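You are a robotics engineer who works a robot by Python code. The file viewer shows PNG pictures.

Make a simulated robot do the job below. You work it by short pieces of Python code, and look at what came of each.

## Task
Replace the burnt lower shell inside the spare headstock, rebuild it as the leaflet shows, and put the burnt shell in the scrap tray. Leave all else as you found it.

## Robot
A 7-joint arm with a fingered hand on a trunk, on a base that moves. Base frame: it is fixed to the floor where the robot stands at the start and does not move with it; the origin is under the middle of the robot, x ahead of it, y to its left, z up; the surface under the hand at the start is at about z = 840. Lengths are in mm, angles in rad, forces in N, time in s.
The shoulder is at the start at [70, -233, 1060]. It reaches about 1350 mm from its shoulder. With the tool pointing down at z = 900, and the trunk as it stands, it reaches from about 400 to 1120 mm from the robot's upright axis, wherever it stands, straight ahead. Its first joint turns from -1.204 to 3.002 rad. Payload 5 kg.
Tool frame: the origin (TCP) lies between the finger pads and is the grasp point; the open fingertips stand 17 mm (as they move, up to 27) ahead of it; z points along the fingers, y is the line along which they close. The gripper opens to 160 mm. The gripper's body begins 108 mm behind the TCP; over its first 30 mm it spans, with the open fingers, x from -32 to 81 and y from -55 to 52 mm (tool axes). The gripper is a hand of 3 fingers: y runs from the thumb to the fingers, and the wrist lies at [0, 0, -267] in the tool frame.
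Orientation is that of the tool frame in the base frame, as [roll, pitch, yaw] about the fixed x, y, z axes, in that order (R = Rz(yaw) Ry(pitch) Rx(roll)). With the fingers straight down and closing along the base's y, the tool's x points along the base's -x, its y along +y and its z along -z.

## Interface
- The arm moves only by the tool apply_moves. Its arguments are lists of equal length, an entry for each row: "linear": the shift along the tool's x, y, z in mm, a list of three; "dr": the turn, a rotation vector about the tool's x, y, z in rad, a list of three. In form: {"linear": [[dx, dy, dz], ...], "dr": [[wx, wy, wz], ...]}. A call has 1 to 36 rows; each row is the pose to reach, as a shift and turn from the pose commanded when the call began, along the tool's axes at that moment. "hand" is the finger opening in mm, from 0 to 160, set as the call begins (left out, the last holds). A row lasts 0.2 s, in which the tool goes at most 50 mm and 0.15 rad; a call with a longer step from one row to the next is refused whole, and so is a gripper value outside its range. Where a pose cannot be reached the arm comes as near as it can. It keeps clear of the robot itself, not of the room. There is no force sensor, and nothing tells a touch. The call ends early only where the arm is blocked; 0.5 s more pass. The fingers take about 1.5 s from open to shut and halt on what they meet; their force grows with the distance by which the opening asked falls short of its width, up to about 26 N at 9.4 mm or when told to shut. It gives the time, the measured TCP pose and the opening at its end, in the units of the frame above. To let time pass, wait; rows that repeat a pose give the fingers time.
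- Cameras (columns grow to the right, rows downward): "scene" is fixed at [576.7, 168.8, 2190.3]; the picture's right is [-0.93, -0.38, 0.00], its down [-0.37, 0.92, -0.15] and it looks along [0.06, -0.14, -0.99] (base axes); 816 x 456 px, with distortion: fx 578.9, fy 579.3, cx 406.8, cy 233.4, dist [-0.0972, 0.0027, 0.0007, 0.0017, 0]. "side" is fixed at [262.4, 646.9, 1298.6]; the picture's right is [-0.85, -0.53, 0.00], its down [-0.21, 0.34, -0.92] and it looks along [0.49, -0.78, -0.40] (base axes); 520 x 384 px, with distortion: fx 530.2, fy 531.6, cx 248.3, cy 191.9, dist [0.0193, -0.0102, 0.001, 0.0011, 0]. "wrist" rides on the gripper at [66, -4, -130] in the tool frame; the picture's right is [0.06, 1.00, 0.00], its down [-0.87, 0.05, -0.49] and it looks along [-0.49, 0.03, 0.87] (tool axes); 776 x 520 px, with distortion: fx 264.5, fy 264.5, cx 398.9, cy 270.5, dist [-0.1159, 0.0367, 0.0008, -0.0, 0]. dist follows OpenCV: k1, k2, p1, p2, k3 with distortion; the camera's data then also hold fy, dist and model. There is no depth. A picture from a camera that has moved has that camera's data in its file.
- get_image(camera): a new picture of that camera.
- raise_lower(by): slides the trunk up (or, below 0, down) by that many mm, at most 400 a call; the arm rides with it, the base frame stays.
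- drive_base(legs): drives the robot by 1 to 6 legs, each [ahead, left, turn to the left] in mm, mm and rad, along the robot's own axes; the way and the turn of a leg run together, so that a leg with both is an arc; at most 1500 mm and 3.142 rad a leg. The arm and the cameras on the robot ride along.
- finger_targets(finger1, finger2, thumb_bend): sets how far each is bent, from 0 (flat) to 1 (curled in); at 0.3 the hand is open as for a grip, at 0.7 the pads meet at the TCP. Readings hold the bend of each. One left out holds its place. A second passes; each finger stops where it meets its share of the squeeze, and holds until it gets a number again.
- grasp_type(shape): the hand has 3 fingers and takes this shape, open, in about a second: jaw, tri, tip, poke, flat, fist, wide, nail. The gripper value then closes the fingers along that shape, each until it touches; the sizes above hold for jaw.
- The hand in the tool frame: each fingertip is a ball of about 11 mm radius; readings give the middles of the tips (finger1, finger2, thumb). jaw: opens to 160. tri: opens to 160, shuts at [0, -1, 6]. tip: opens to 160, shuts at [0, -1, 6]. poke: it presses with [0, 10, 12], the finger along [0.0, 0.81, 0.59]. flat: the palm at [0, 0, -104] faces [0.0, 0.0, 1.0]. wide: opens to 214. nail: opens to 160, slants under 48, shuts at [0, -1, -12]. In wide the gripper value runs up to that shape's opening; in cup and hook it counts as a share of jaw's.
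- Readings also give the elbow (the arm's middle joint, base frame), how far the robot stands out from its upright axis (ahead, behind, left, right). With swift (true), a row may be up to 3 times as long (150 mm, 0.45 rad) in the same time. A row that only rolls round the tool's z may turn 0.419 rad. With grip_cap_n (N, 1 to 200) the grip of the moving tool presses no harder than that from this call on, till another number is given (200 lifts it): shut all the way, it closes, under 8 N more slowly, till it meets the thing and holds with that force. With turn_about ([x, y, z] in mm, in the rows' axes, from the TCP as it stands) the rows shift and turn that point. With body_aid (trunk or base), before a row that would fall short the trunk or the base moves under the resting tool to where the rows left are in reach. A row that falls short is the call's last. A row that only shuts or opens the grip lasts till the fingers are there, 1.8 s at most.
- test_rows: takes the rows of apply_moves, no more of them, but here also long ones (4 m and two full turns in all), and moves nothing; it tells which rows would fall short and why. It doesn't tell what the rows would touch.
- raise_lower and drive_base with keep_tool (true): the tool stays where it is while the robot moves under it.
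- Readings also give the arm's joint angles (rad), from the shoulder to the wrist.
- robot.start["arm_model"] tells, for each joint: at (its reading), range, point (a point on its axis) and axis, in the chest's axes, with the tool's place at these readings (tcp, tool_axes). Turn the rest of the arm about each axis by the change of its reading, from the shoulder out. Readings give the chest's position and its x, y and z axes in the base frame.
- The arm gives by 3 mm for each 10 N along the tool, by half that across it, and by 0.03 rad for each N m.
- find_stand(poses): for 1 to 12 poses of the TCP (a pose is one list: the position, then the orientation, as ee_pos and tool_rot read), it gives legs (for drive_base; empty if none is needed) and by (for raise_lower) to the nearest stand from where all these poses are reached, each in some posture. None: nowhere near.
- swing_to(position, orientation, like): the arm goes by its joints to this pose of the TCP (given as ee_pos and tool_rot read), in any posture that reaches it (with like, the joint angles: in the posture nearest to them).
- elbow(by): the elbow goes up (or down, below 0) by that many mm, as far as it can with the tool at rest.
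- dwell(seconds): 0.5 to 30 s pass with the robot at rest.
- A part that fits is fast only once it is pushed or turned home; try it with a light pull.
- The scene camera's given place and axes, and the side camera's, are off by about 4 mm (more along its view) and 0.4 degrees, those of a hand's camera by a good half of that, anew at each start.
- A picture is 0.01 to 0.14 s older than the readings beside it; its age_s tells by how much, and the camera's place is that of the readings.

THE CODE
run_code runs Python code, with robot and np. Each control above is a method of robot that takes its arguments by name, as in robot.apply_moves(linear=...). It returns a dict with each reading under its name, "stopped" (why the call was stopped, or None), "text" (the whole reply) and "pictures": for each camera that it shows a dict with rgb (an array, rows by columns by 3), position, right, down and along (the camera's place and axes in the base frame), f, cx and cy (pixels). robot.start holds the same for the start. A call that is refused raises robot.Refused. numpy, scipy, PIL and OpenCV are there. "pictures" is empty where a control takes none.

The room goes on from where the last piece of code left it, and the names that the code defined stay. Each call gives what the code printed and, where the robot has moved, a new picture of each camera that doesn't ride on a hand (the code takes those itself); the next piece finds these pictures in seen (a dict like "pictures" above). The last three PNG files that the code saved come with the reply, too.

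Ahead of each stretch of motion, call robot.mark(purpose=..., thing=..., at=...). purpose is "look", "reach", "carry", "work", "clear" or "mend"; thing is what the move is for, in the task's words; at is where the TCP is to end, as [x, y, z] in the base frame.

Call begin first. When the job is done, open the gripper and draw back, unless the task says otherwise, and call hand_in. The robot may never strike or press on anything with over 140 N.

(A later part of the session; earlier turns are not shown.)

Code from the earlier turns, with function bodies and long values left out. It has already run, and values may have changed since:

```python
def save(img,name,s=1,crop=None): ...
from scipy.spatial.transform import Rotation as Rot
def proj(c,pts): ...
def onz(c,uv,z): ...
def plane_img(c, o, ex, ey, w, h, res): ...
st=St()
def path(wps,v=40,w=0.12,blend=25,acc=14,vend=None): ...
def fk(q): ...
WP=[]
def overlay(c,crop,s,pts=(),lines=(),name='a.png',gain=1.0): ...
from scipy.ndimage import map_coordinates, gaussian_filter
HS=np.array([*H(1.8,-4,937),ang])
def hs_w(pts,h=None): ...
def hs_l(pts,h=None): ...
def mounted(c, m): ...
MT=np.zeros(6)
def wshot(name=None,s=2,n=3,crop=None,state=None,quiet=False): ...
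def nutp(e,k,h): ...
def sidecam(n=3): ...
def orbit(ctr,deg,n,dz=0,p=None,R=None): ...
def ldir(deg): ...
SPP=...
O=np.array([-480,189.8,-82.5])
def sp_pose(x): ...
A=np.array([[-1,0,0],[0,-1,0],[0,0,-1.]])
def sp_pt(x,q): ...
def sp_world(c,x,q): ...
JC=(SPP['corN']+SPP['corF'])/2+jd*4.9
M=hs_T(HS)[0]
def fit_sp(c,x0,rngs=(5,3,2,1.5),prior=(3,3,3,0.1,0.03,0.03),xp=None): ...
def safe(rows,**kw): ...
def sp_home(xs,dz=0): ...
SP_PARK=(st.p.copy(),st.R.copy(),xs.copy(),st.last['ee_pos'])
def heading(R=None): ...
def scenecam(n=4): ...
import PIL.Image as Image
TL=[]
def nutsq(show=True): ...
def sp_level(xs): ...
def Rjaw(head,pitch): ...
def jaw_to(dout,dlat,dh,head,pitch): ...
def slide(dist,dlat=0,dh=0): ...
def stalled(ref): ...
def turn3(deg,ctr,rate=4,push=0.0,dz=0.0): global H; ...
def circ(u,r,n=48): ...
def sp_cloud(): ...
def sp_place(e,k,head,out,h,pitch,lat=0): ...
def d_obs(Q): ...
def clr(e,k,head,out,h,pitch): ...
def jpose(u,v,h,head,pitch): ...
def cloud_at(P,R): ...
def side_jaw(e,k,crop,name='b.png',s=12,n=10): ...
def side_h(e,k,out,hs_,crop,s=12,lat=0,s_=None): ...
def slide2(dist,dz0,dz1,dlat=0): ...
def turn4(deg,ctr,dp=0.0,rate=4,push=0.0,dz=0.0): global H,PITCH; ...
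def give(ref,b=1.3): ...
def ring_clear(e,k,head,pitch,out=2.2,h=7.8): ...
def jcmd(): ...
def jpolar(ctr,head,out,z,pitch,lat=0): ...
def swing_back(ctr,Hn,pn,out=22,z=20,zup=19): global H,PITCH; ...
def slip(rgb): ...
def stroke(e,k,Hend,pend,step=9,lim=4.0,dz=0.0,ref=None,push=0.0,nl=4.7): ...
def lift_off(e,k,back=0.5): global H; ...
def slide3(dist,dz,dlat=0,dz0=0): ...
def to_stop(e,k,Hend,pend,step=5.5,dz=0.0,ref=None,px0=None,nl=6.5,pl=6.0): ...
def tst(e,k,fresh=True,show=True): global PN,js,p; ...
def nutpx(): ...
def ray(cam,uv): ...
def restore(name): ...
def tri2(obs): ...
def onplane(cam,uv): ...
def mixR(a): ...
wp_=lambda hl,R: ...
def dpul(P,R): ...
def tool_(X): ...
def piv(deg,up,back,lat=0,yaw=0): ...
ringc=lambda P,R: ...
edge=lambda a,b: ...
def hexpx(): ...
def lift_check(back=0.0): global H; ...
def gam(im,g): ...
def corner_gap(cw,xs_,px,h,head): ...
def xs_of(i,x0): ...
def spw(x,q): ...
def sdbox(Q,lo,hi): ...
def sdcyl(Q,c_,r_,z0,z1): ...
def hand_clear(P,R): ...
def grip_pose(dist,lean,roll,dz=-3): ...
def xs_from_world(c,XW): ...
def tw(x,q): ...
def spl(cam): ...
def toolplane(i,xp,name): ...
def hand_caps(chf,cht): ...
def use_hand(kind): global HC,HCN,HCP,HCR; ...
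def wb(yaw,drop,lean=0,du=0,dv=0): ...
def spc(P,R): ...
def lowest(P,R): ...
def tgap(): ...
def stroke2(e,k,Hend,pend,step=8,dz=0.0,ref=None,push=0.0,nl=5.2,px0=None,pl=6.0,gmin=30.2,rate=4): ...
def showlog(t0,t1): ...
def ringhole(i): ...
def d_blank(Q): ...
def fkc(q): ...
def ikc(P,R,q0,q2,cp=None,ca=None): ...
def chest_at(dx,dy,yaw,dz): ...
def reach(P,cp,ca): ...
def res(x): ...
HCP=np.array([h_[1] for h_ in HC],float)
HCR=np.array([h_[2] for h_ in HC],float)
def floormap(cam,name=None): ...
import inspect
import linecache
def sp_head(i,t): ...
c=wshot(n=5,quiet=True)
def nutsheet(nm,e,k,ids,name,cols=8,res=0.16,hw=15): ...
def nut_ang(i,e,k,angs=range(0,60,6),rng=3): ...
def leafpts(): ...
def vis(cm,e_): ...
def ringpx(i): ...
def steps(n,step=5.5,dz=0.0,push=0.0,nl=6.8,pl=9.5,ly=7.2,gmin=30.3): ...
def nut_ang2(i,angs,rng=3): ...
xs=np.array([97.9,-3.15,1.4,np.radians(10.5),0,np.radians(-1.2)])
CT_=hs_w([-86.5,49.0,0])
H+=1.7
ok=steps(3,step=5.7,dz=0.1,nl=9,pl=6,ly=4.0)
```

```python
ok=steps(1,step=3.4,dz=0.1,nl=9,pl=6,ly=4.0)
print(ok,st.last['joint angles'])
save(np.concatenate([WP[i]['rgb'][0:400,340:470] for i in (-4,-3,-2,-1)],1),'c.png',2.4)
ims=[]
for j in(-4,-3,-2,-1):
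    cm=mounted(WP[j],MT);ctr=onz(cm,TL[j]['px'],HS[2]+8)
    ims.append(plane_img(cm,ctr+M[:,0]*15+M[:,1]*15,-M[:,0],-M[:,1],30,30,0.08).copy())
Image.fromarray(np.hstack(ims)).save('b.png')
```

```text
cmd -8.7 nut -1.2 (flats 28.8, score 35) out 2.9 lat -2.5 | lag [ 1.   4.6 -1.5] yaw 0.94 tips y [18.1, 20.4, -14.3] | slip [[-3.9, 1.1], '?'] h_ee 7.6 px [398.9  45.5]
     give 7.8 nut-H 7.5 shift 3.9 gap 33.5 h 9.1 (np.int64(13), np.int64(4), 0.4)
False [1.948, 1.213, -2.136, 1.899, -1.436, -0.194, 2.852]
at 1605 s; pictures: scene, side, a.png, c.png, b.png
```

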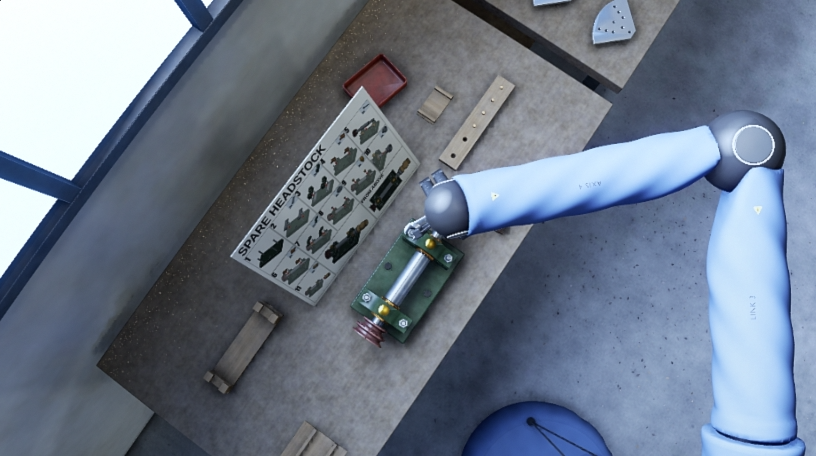

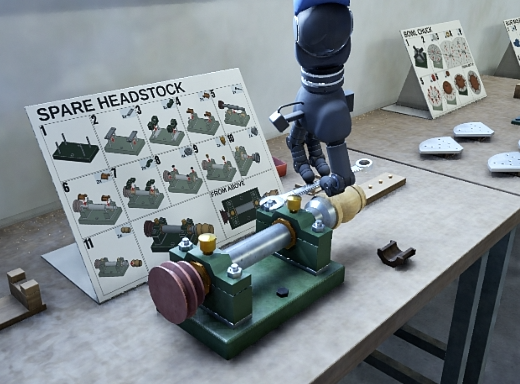

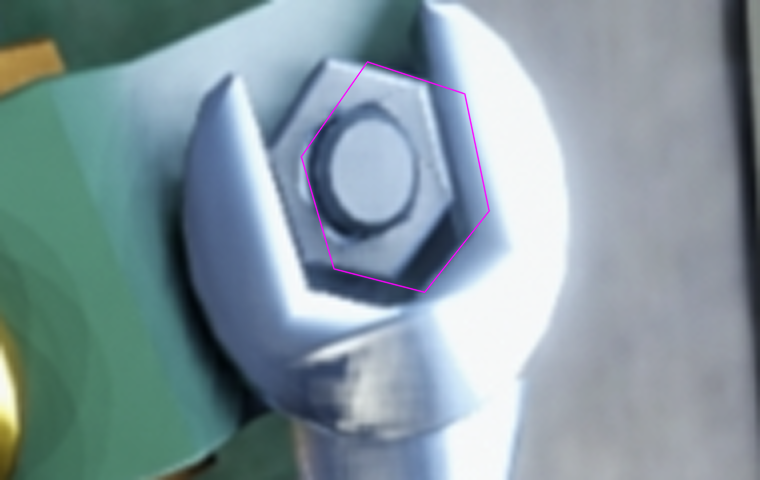

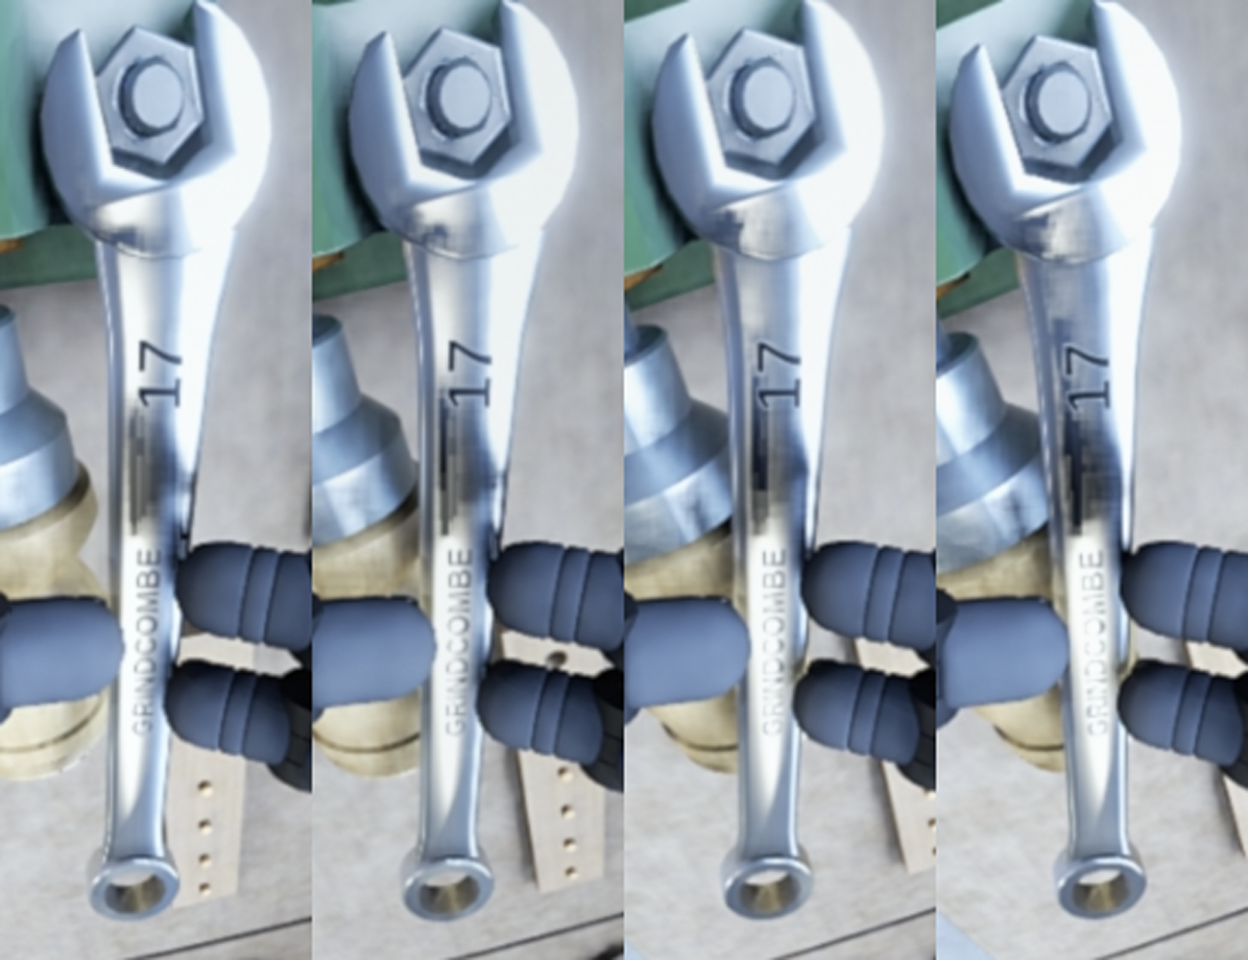

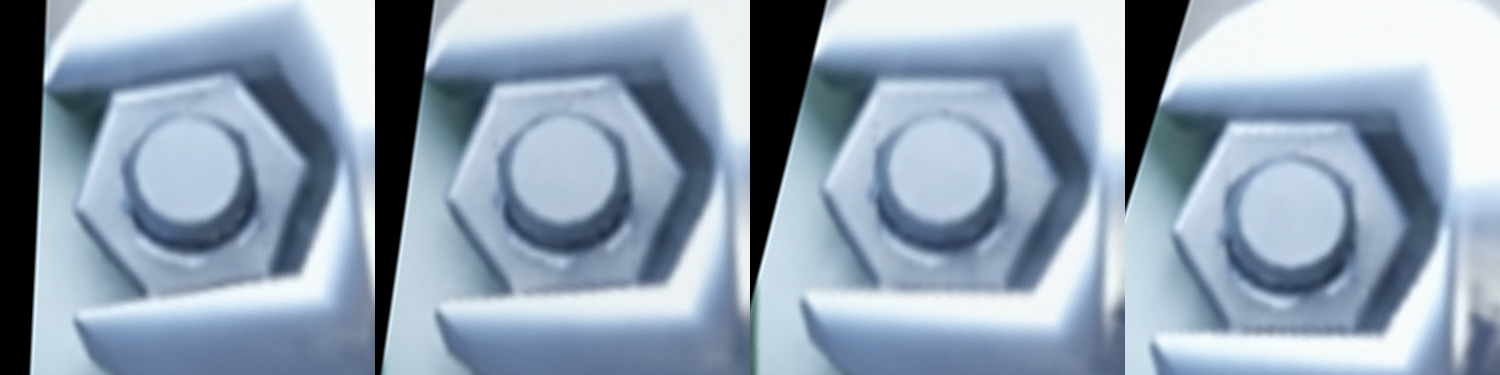

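```python
back=8.8
robot.mark(purpose='clear',thing='spanner off the far chuck-side cap nut',at=orbit(CT_,back,1)[0][0].tolist())
rows=[orbit(CT_,back*a,1)[0] for a in(0.22,0.55,0.85,1)]
r=safe(rows,quiet=True);H+=back
print(tst(-1,1));print(tgap(),ringpx(len(WP)-1))
save(np.concatenate([WP[i]['rgb'][0:400,340:470] for i in (508,511,-2,-1)],1),'c.png',2.4)
cm=mounted(WP[-1],MT);ctr=onz(cm,TL[-1]['px'],HS[2]+8)
Image.fromarray(plane_img(cm,ctr+M[:,0]*18+M[:,1]*18,-M[:,0],-M[:,1],36,36,0.05)).save('b.png')
```

```text
cmd 0.1 nut 0.1 (flats 30.1, score 39) out 2.9 lat -0.4 | lag [ 0.8 -2.  -4. ] yaw 0.09 tips y [16.3, 15.8, -16.6] | slip [[1.2, 0.2], '?'] h_ee 7.5 px [404.   42.9]
(np.float64(2.945346957158143), np.float64(-0.4400627243582852))
32.650000000000006 (np.int64(3), np.int64(1), 0.24)
at 1607 s; pictures: scene, side, a.png, c.png, b.png
```

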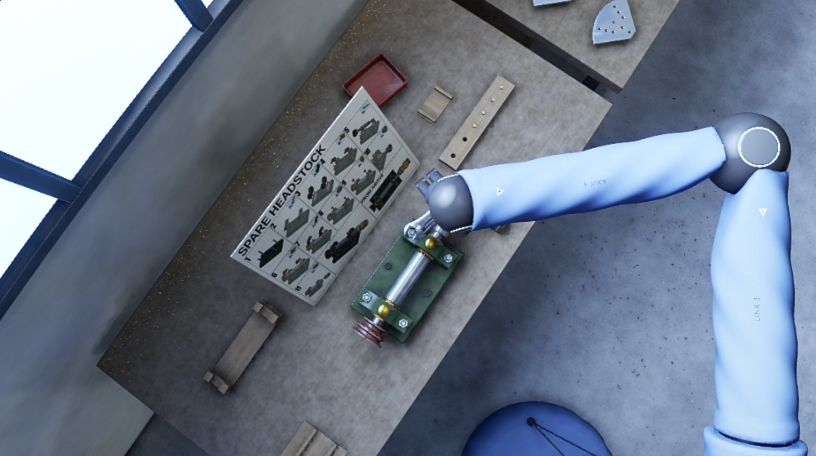

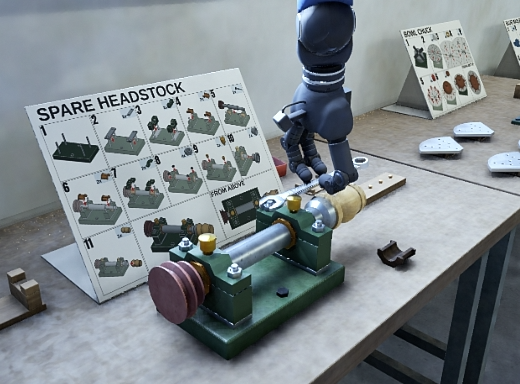

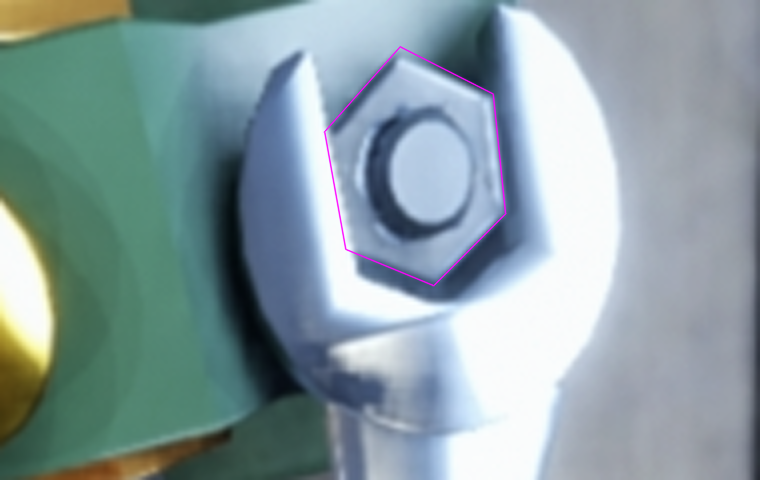

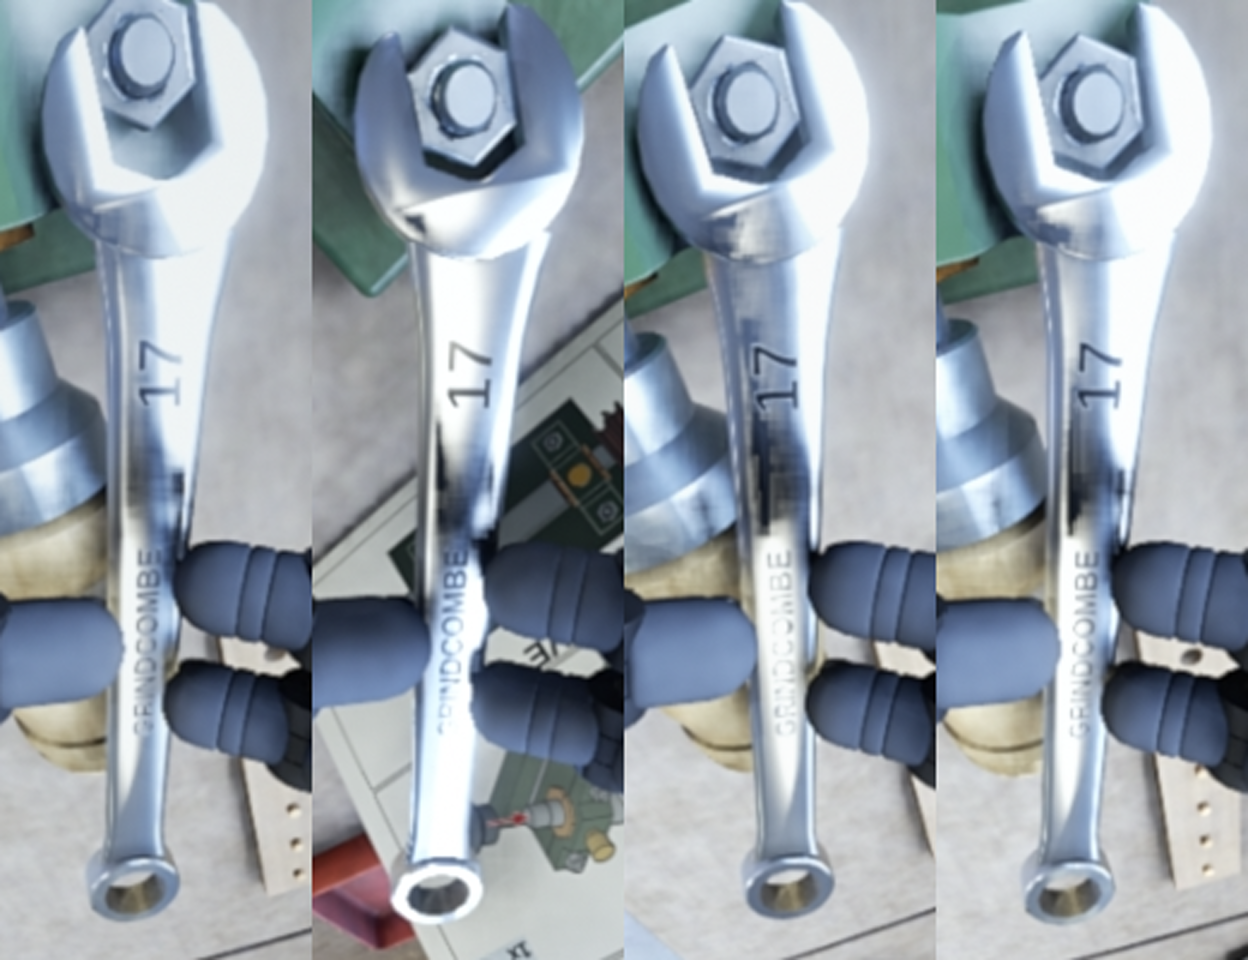

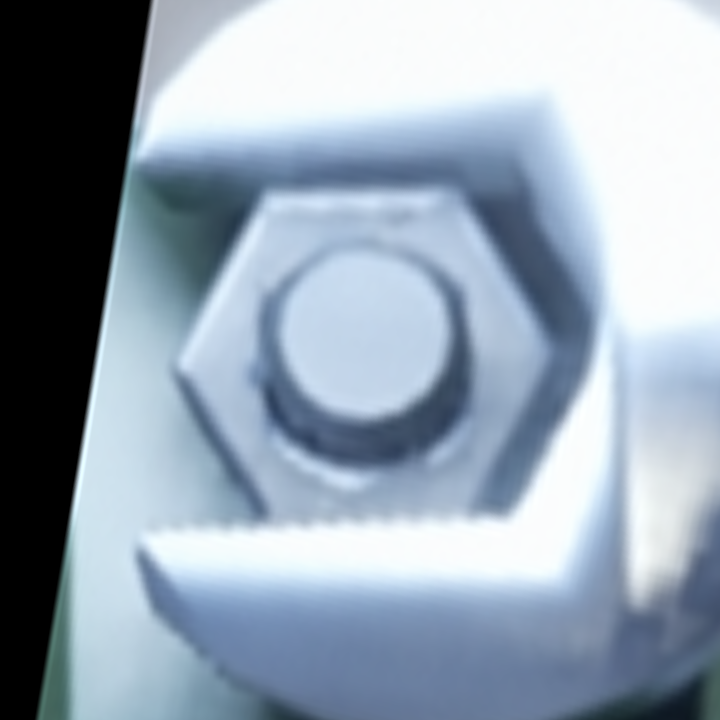

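```python
p0=st.p.copy();ax=ldir(H)
rows=[(p0-ax*7*a+[0,0,1.1*a],st.R) for a in(0.15,0.45,0.8,1)]
robot.mark(purpose='clear',thing='spanner off the far chuck-side cap nut',at=rows[-1][0].tolist())
r=safe(rows,quiet=True)
nutsq();print(tgap(),st.R.T@(c['tcp']-st.p))
save(np.concatenate([WP[i]['rgb'][0:400,340:470] for i in (-2,-1)],1),'b.png',2.4)
s_=sidecam(16);save(s_['rgb'],'c.png',8,(160,170,350,290))
```

```text
xs [97.1 -3.5  1.5] [10.5 -0.  -1.4] jaw [ 8.8  0.4 11.5  0.5] tips [[14.4, 16.3, -11.3], [-14.9, 15.6, -10.4], [0.2, -16.4, -14.0]] 8.0 ee z 26.4
32.349999999999994 [ 1.15 -1.79 -2.48]
at 1611 s; pictures: scene, side, a.png, b.png, c.png
```

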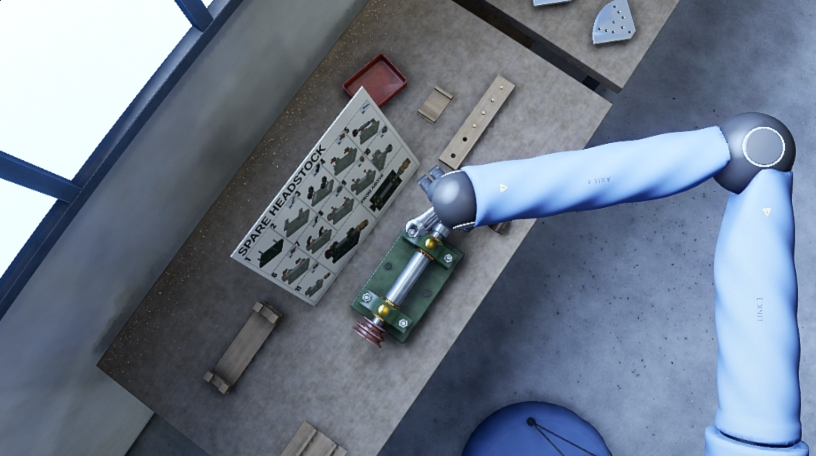

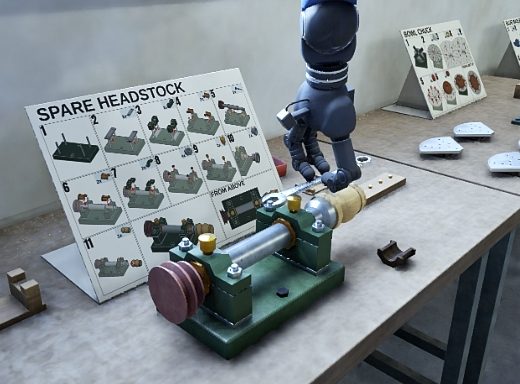

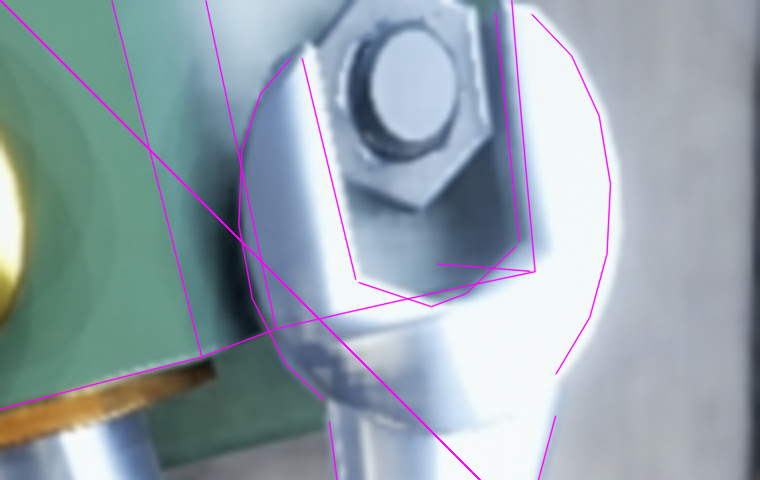

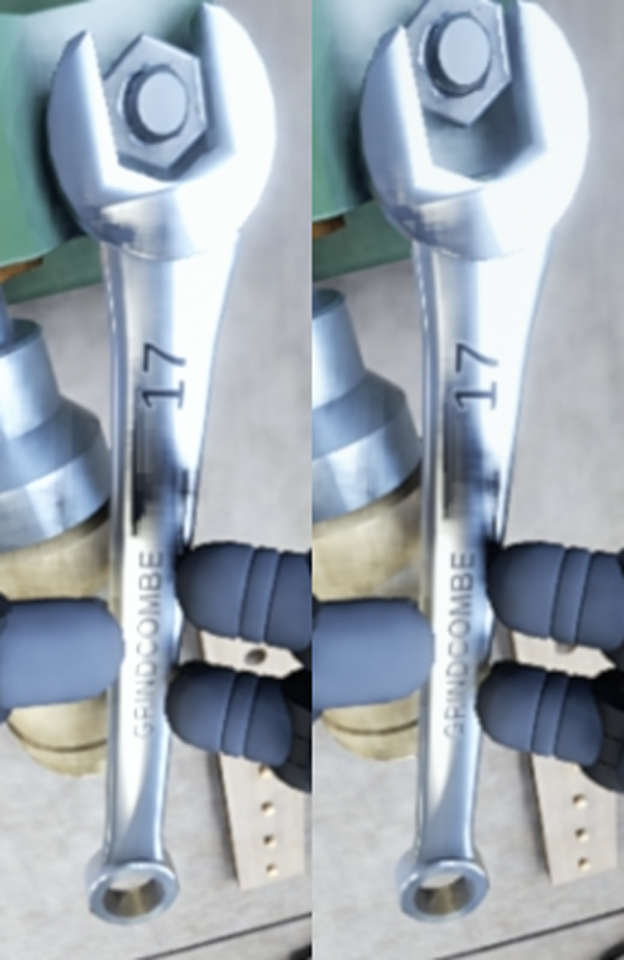

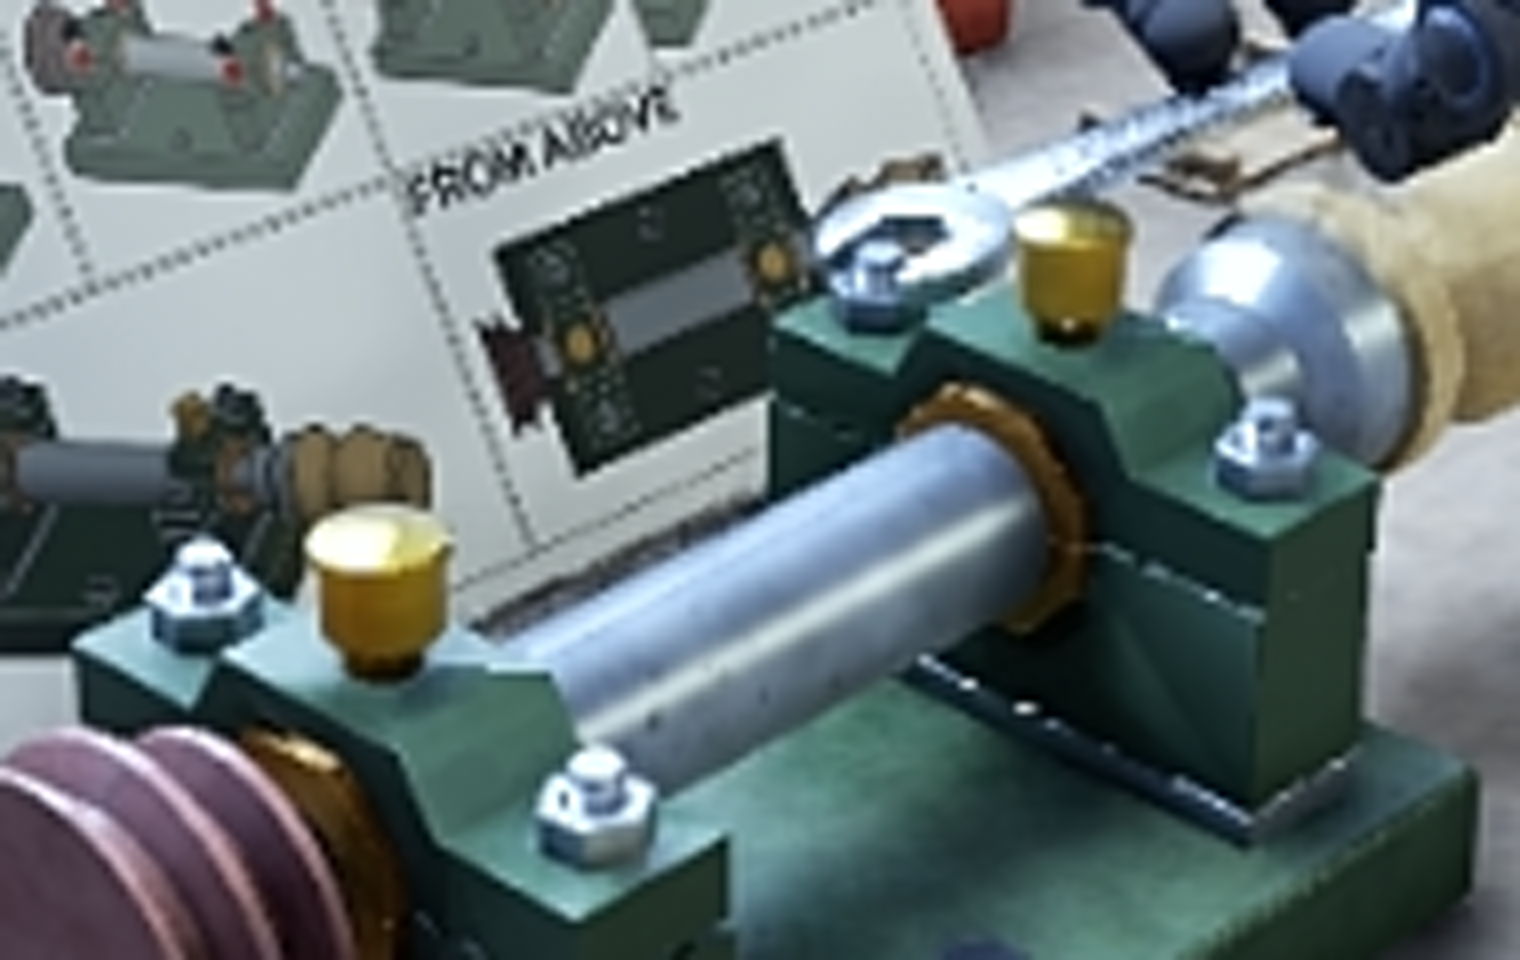

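```python
p0=st.p.copy();ax=ldir(H)
wps=[(p0-ax*5+[0,0,6],st.R,7),(p0-ax*8+[0,0,22],st.R,12),(*jpose(-112,35,50,14,8),22),(*jpose(-122,-12,57,55,5),26),(*jpose(-128,-58,55,100,3),26)]
rows=path(wps,v=26,acc=5,blend=10,w=0.13)
use_hand('nail');print(len(rows));ok=True
for P,R2 in rows:
    Q=cloud_at(P,R2)+[0,0,2.5];d_=d_obs(Q);hc=hand_clear(P,R2);km=min(hc,key=lambda k:hc[k][0]);Qh=hs_l(P+HCP@R2.T)
    print(np.round(hs_l(P+R2@sp_pt(xs,JC))).astype(int).tolist(),'oil',round(d_['oil']),'leaf',round(d_['leaf']),'hump',round(d_['hump']),'blank',round(d_blank(Q).min()),round((d_blank(Qh)-HCR).min()),km,hc[km][0])
    ok&=min(d_['oil'],d_['leaf'],hc[km][0])>9
if ok:
    robot.mark(purpose='carry',thing='spanner to its rest',at=rows[-1][0].tolist())
    r=safe(rows,quiet=True);H=100;PITCH=3
    c=wshot('a.png',1.6,n=6);i=len(WP)-1;print(tgap())
    print('Cn',nut_ang(i,-1,-1),'Cf',nut_ang(i,-1,1),'Pn',nut_ang(i,1,-1),'Pf',nut_ang(i,1,1))
    ims=[plane_img(mounted(WP[j],MT),nutp(e,k,8)+M[:,0]*20+M[:,1]*20,-M[:,0],-M[:,1],40,40,0.11).copy() for j,e,k in((i,-1,-1),(495,-1,-1),(i,-1,1),(i,1,-1))]
    Image.fromarray(np.hstack(ims)).save('b.png')
```

```text
20
[-100, 49, 9] oil 22 leaf 108 hump 4 blank 7 8 spin 14.1
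[-103, 49, 16] oil 23 leaf 112 hump 8 blank 11 14 spin 20.6
[-105, 49, 25] oil 23 leaf 117 hump 13 blank 18 24 spin 30.2
[-107, 45, 34] oil 21 leaf 124 hump 19 blank 24 32 spin 38.3
[-110, 39, 44] oil 17 leaf 134 hump 28 blank 30 40 spin 46.7
[-111, 31, 50] oil 13 leaf 145 hump 34 blank 34 46 spin 52.5
[-110, 22, 52] oil 12 leaf 147 hump 36 blank 33 47 spin 53.2
[-111, 13, 53] oil 13 leaf 134 hump 37 blank 34 48 spin 54.1
[-112, 5, 54] oil 14 leaf 121 hump 38 blank 35 48 spin 54.9
[-116, -3, 55] oil 16 leaf 109 hump 40 blank 36 49 spin 55.8
[-120, -10, 57] oil 17 leaf 97 hump 41 blank 38 50 spin 56.8
[-121, -19, 57] oil 17 leaf 88 hump 41 blank 39 50 spin 56.8
[-121, -29, 56] oil 18 leaf 83 hump 41 blank 40 50 spin 56.5
[-121, -38, 56] oil 21 leaf 79 hump 41 blank 42 50 spin 56.3
[-122, -45, 56] oil 26 leaf 76 hump 41 blank 42 50 oil 53.6
[-124, -51, 55] oil 28 leaf 74 hump 41 blank 42 50 oil 46.6
[-126, -54, 55] oil 28 leaf 73 hump 41 blank 41 50 oil 41.7
[-127, -56, 55] oil 27 leaf 73 hump 41 blank 41 50 oil 38.4
[-128, -58, 55] oil 26 leaf 73 hump 41 blank 41 49 oil 36.5
[-128, -58, 55] oil 25 leaf 73 hump 42 blank 41 49 oil 35.7
pic 526 tcp local [-134.55   37.63   63.96] off cmd [ 0.78 -0.89  2.08] rot [-0.8 -3.6  1.4]
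32.15
Cn (np.float64(53.3), 43) Cf (np.float64(31.4), 28) Pn (np.float64(5.5), 35) Pf (np.float64(48.4), 42)
at 1615 s; pictures: scene, side, a.png, b.png
```

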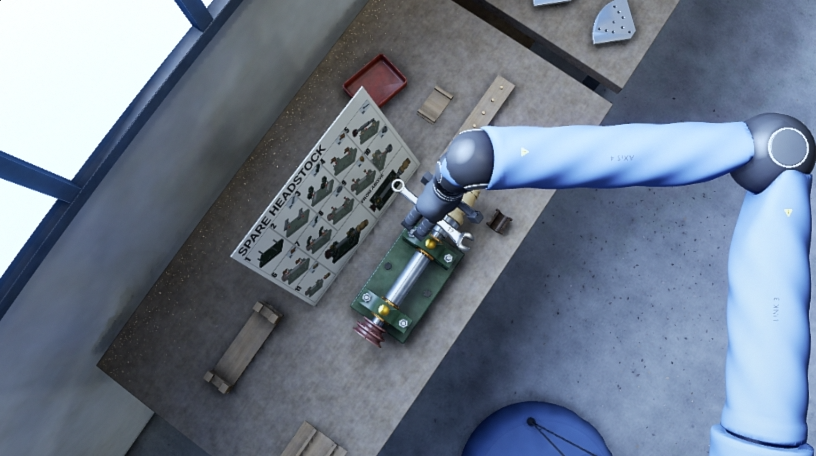

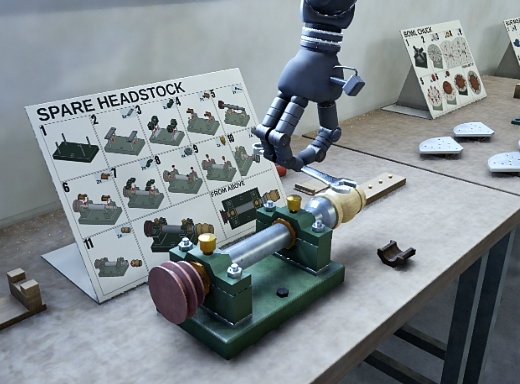

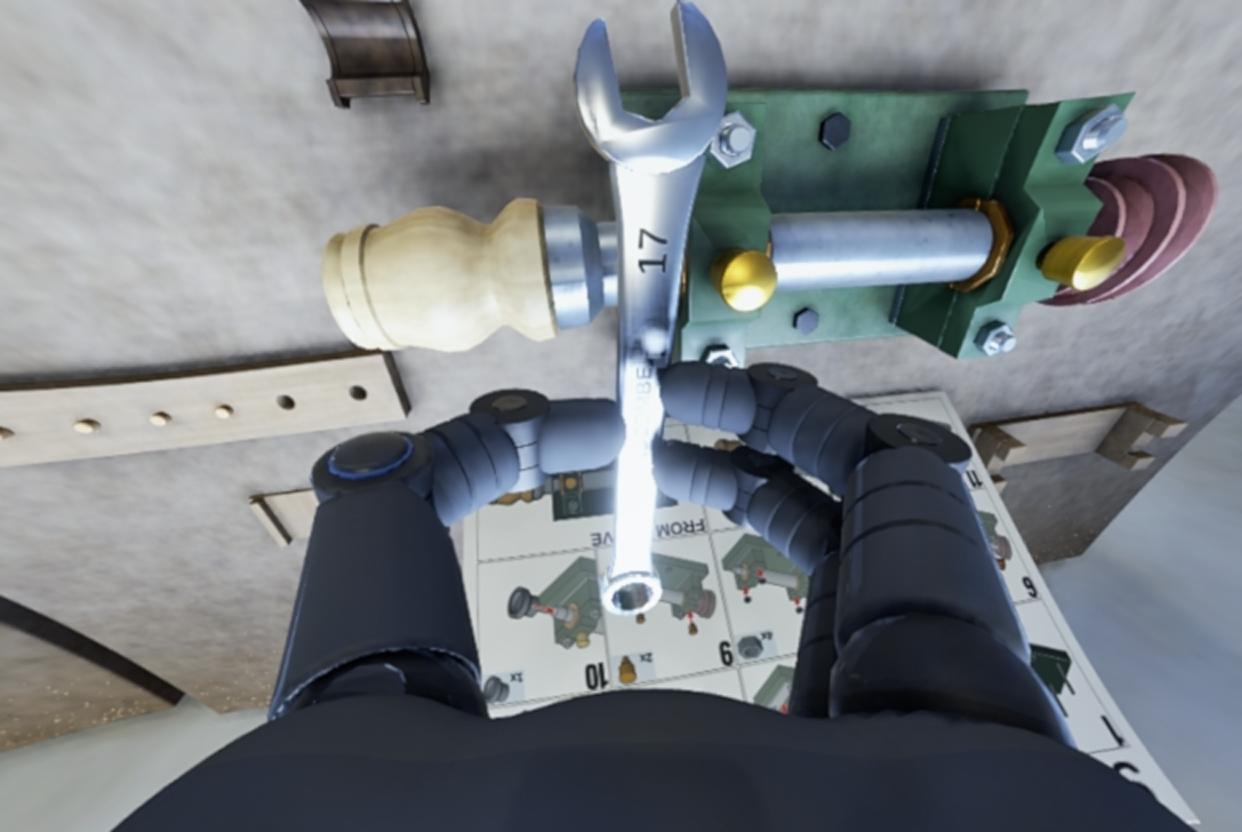

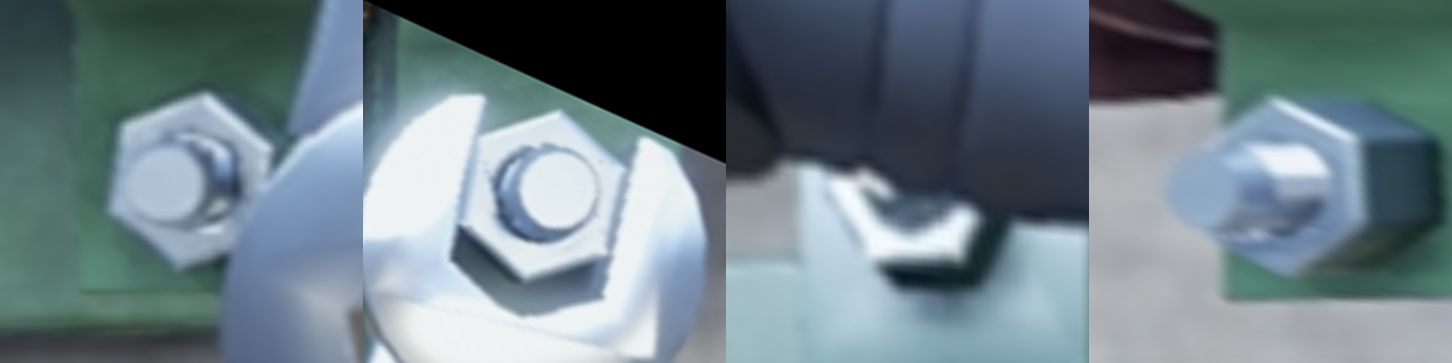

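```python
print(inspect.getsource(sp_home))
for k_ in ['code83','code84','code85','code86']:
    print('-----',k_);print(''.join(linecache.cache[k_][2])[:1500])
s0=robot.start['pictures']['scene'];sc=scenecam(6)
save(np.hstack([s0['rgb'][30:200,320:540],sc['rgb'][30:200,320:540]]),'a.png',3.5)
```

```text
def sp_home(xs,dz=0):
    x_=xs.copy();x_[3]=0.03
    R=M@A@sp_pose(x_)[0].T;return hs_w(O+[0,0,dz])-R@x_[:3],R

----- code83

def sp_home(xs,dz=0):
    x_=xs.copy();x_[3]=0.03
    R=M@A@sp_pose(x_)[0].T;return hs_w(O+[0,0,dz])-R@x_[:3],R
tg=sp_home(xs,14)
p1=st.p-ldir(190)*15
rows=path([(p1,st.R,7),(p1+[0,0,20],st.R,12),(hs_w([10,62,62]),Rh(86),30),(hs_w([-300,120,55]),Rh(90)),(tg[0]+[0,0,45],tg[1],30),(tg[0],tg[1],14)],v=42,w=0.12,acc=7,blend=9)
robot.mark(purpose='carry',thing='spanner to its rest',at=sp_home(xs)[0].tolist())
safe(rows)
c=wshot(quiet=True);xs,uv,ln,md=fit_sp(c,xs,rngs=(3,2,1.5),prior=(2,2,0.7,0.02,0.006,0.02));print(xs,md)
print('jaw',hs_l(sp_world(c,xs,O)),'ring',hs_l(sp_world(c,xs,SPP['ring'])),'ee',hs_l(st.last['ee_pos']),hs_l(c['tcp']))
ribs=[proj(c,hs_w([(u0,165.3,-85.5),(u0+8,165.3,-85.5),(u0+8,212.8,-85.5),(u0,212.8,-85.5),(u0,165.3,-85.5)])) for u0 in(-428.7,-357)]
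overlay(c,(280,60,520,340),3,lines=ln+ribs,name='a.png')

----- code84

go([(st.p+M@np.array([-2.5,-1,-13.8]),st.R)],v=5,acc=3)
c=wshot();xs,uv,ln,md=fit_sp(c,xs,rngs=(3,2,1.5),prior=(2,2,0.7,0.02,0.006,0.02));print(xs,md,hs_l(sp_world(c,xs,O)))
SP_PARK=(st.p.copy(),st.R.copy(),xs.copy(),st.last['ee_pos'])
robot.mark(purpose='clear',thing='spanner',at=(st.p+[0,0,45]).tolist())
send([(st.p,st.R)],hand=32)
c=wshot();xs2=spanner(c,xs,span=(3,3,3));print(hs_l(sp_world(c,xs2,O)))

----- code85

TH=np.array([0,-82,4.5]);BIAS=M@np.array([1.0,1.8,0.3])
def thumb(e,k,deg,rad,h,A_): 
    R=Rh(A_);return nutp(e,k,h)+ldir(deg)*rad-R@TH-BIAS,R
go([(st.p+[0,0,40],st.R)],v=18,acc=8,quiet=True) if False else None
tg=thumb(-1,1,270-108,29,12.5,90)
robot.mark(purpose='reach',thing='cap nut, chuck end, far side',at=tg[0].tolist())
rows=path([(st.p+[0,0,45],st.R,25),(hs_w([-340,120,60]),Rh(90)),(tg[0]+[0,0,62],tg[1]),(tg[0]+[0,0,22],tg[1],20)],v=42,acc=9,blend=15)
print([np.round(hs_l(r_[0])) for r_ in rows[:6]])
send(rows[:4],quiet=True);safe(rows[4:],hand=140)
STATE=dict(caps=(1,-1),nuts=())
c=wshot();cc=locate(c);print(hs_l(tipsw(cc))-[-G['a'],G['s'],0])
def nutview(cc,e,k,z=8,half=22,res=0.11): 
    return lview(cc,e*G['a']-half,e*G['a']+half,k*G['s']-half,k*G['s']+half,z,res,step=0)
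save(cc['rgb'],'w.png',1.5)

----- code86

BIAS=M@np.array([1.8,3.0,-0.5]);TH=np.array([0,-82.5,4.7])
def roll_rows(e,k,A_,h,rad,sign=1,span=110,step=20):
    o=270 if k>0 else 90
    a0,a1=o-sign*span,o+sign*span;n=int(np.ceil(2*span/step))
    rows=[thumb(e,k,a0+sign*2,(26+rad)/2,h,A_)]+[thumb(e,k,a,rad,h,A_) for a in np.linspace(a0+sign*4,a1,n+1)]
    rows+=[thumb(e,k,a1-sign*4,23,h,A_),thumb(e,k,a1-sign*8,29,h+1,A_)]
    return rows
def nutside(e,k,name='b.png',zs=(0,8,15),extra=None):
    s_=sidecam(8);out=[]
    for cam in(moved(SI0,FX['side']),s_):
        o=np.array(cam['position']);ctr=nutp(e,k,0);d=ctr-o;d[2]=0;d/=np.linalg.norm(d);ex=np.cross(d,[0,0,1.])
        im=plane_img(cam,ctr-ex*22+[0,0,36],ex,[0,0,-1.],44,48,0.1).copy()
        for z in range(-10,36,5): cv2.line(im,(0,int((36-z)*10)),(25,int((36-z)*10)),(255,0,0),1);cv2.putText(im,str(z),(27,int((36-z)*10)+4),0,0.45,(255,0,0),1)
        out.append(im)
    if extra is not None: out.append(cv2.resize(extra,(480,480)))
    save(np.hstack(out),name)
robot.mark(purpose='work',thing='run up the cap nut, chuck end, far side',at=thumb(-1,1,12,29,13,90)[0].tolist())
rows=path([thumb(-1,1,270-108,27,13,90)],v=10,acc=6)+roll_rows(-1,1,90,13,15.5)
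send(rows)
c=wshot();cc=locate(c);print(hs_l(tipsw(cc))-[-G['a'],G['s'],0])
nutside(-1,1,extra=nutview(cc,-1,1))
at 1615 s; pictures: a.png
```

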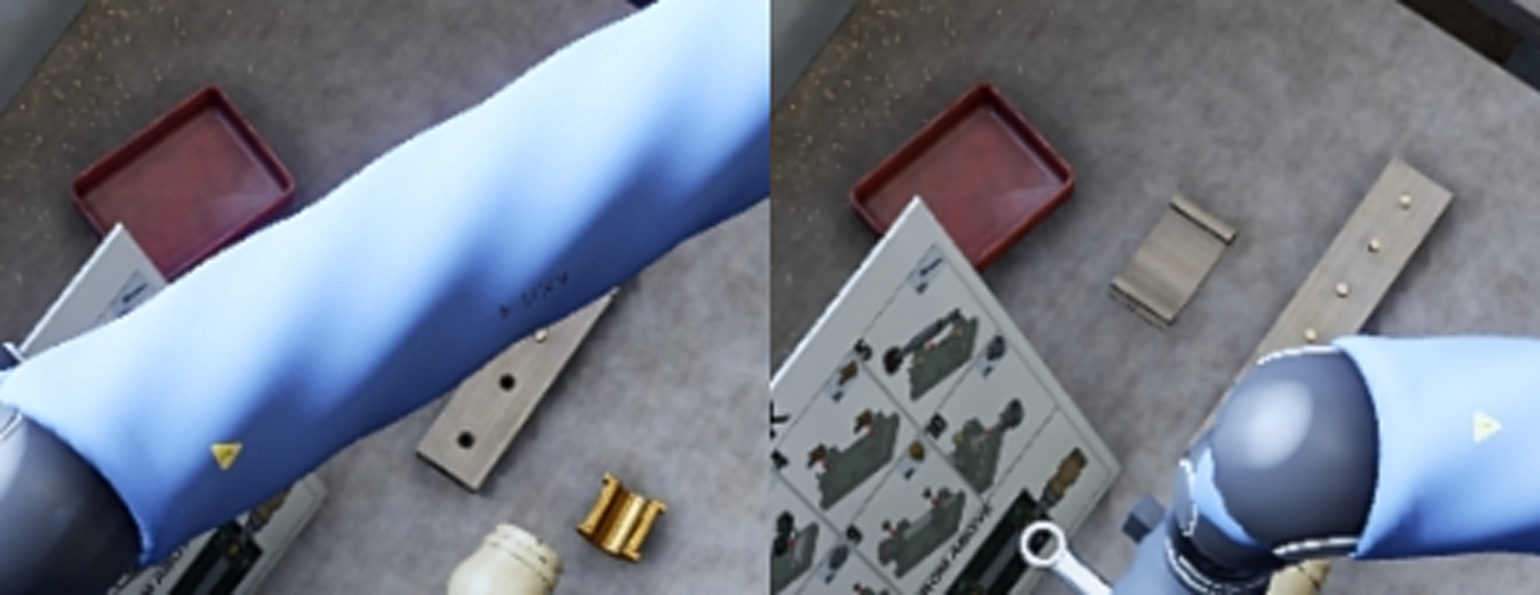

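```python
c['sm']=[gaussian_filter(c['rgb'][...,k_].astype(float),0.5) for k_ in range(3)]
x2,uv,ln,md=fit_sp(c,xs.copy(),rngs=(2.5,2,1.5,1.2),prior=(2,2,1,0.15,0.02,0.02),xp=xs.copy());print(x2[:3],np.degrees(x2[3:]),md,len(uv))
xs=x2.copy()
print('earlier park',hs_l(SP_PARK[0]),hs_l(SP_PARK[3]),SP_PARK[2],O)
def sp_home2(xs,dz=0):
    x_=xs.copy();x_[3]-=np.radians(3.0)
    R=M@A@sp_pose(x_)[0].T;return hs_w(O+[0,0,dz])-R@x_[:3],R
tg=sp_home2(xs,13);print(hs_l(tg[0]),heading(tg[1]))
Rm=Rot.from_euler('z',np.radians(-42)).as_matrix()@tg[1]
rows=path([(hs_w([-255,72,68]),Rm,30),(hs_w([-365,160,25]),tg[1],30),(tg[0]+[0,0,35],tg[1],22),(tg[0],tg[1],12)],v=32,w=0.12,acc=6,blend=22)
ok=True
for P,R2 in rows:
    Q=cloud_at(P,R2)+[0,0,2.5];d_=d_obs(Q);hc=hand_clear(P,R2);km=min(hc,key=lambda k:hc[k][0]);Qh=hs_l(P+HCP@R2.T)
    print(np.round(hs_l(P)).astype(int).tolist(),'oil',round(d_['oil']),'leaf',round(d_['leaf']),'blank',round(d_blank(Q).min()),round((d_blank(Qh)-HCR).min()),km,hc[km][0])
    ok&=min(d_['oil'],d_['leaf'],hc[km][0],d_blank(Q).min())>12
if ok:
    robot.mark(purpose='carry',thing='spanner to its rest',at=sp_home2(xs)[0].tolist())
    r=safe(rows,quiet=True)
    c=wshot(n=4);c['sm']=[gaussian_filter(c['rgb'][...,k_].astype(float),0.5) for k_ in range(3)]
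    xs,uv,ln,md=fit_sp(c,xs,rngs=(3,2,1.5),prior=(2,2,0.7,0.05,0.006,0.02));print(xs[:3],np.degrees(xs[3:]),md,tgap())
    print('jaw',hs_l(sp_world(c,xs,O)),'ring',hs_l(sp_world(c,xs,SPP['ring'])),'ee',hs_l(st.last['ee_pos']),hs_l(c['tcp']))
    ribs=[proj(c,hs_w([(u0,165.3,-85.5),(u0+8,165.3,-85.5),(u0+8,212.8,-85.5),(u0,212.8,-85.5),(u0,165.3,-85.5)])) for u0 in(-428.7,-357)]
    overlay(c,(280,60,520,340),3,lines=ln+ribs,name='a.png');save(c['rgb'],'b.png',1.5)
```

```text
[97.77 -3.28  1.21] [10.44 -0.42 -1.38] 0.3301377518947441 302
earlier park [-384.29  185.86  -81.39] [-384.13  188.2   -82.55] [98.04 -4.79  1.09  0.06  0.01 -0.01] [-480.   189.8  -82.5]
[-382.18  189.01  -68.73] 88.58267283829673
[-138, 39, 62] oil 28 leaf 74 blank 42 50 oil 37.1
[-144, 41, 62] oil 36 leaf 72 blank 42 51 oil 40.3
[-152, 43, 63] oil 47 leaf 70 blank 43 53 oil 45.0
[-163, 46, 63] oil 62 leaf 68 blank 43 54 oil 51.0
[-178, 50, 64] oil 81 leaf 66 blank 44 56 oil 60.4
[-193, 55, 65] oil 99 leaf 65 blank 45 57 spin 63.5
[-208, 59, 66] oil 115 leaf 65 blank 46 59 spin 65.1
[-223, 63, 66] oil 129 leaf 66 blank 47 60 spin 67.0
[-238, 67, 67] oil 139 leaf 67 blank 47 63 spin 69.0
[-253, 73, 67] oil 143 leaf 68 blank 49 64 spin 70.9
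[-270, 84, 62] oil 152 leaf 63 blank 56 65 spin 72.0
[-287, 98, 55] oil 164 leaf 54 blank 66 67 spin 73.2
[-305, 112, 49] oil 176 leaf 46 blank 78 68 spin 74.5
[-322, 126, 42] oil 189 leaf 39 blank 91 72 spin 78.2
[-339, 139, 35] oil 202 leaf 33 blank 104 80 spin 84.2
[-356, 153, 28] oil 217 leaf 30 blank 117 87 leaf 86.5
[-366, 163, 17] oil 228 leaf 28 blank 121 90 leaf 88.7
[-372, 172, 0] oil 238 leaf 25 blank 127 90 leaf 91.9
[-377, 181, -18] oil 248 leaf 27 blank 135 93 spin 95.7
[-380, 186, -32] oil 253 leaf 31 blank 140 96 spin 94.8
[-382, 188, -43] oil 256 leaf 35 blank 143 97 spin 93.6
[-382, 189, -54] oil 257 leaf 38 blank 146 98 spin 92.0
[-382, 189, -64] oil 257 leaf 41 blank 148 98 spin 90.7
[-382, 189, -69] oil 257 leaf 42 blank 149 98 spin 90.3
pic 527 tcp local [-380.35  188.71  -66.18] off cmd [ 1.83 -0.3   2.56] rot [-2.1 -5.9  1.1]
[97.25 -4.18  1.3 ] [ 9.14 -0.12 -1.75] 0.39385481255930016 32.400000000000006
jaw [-477.67  190.5   -67.07] ring [-293.56  188.    -63.92] ee [-380.39  187.99  -65.75] [-380.35  188.71  -66.18]
at 1621 s; pictures: scene, side, a.png, b.png
```

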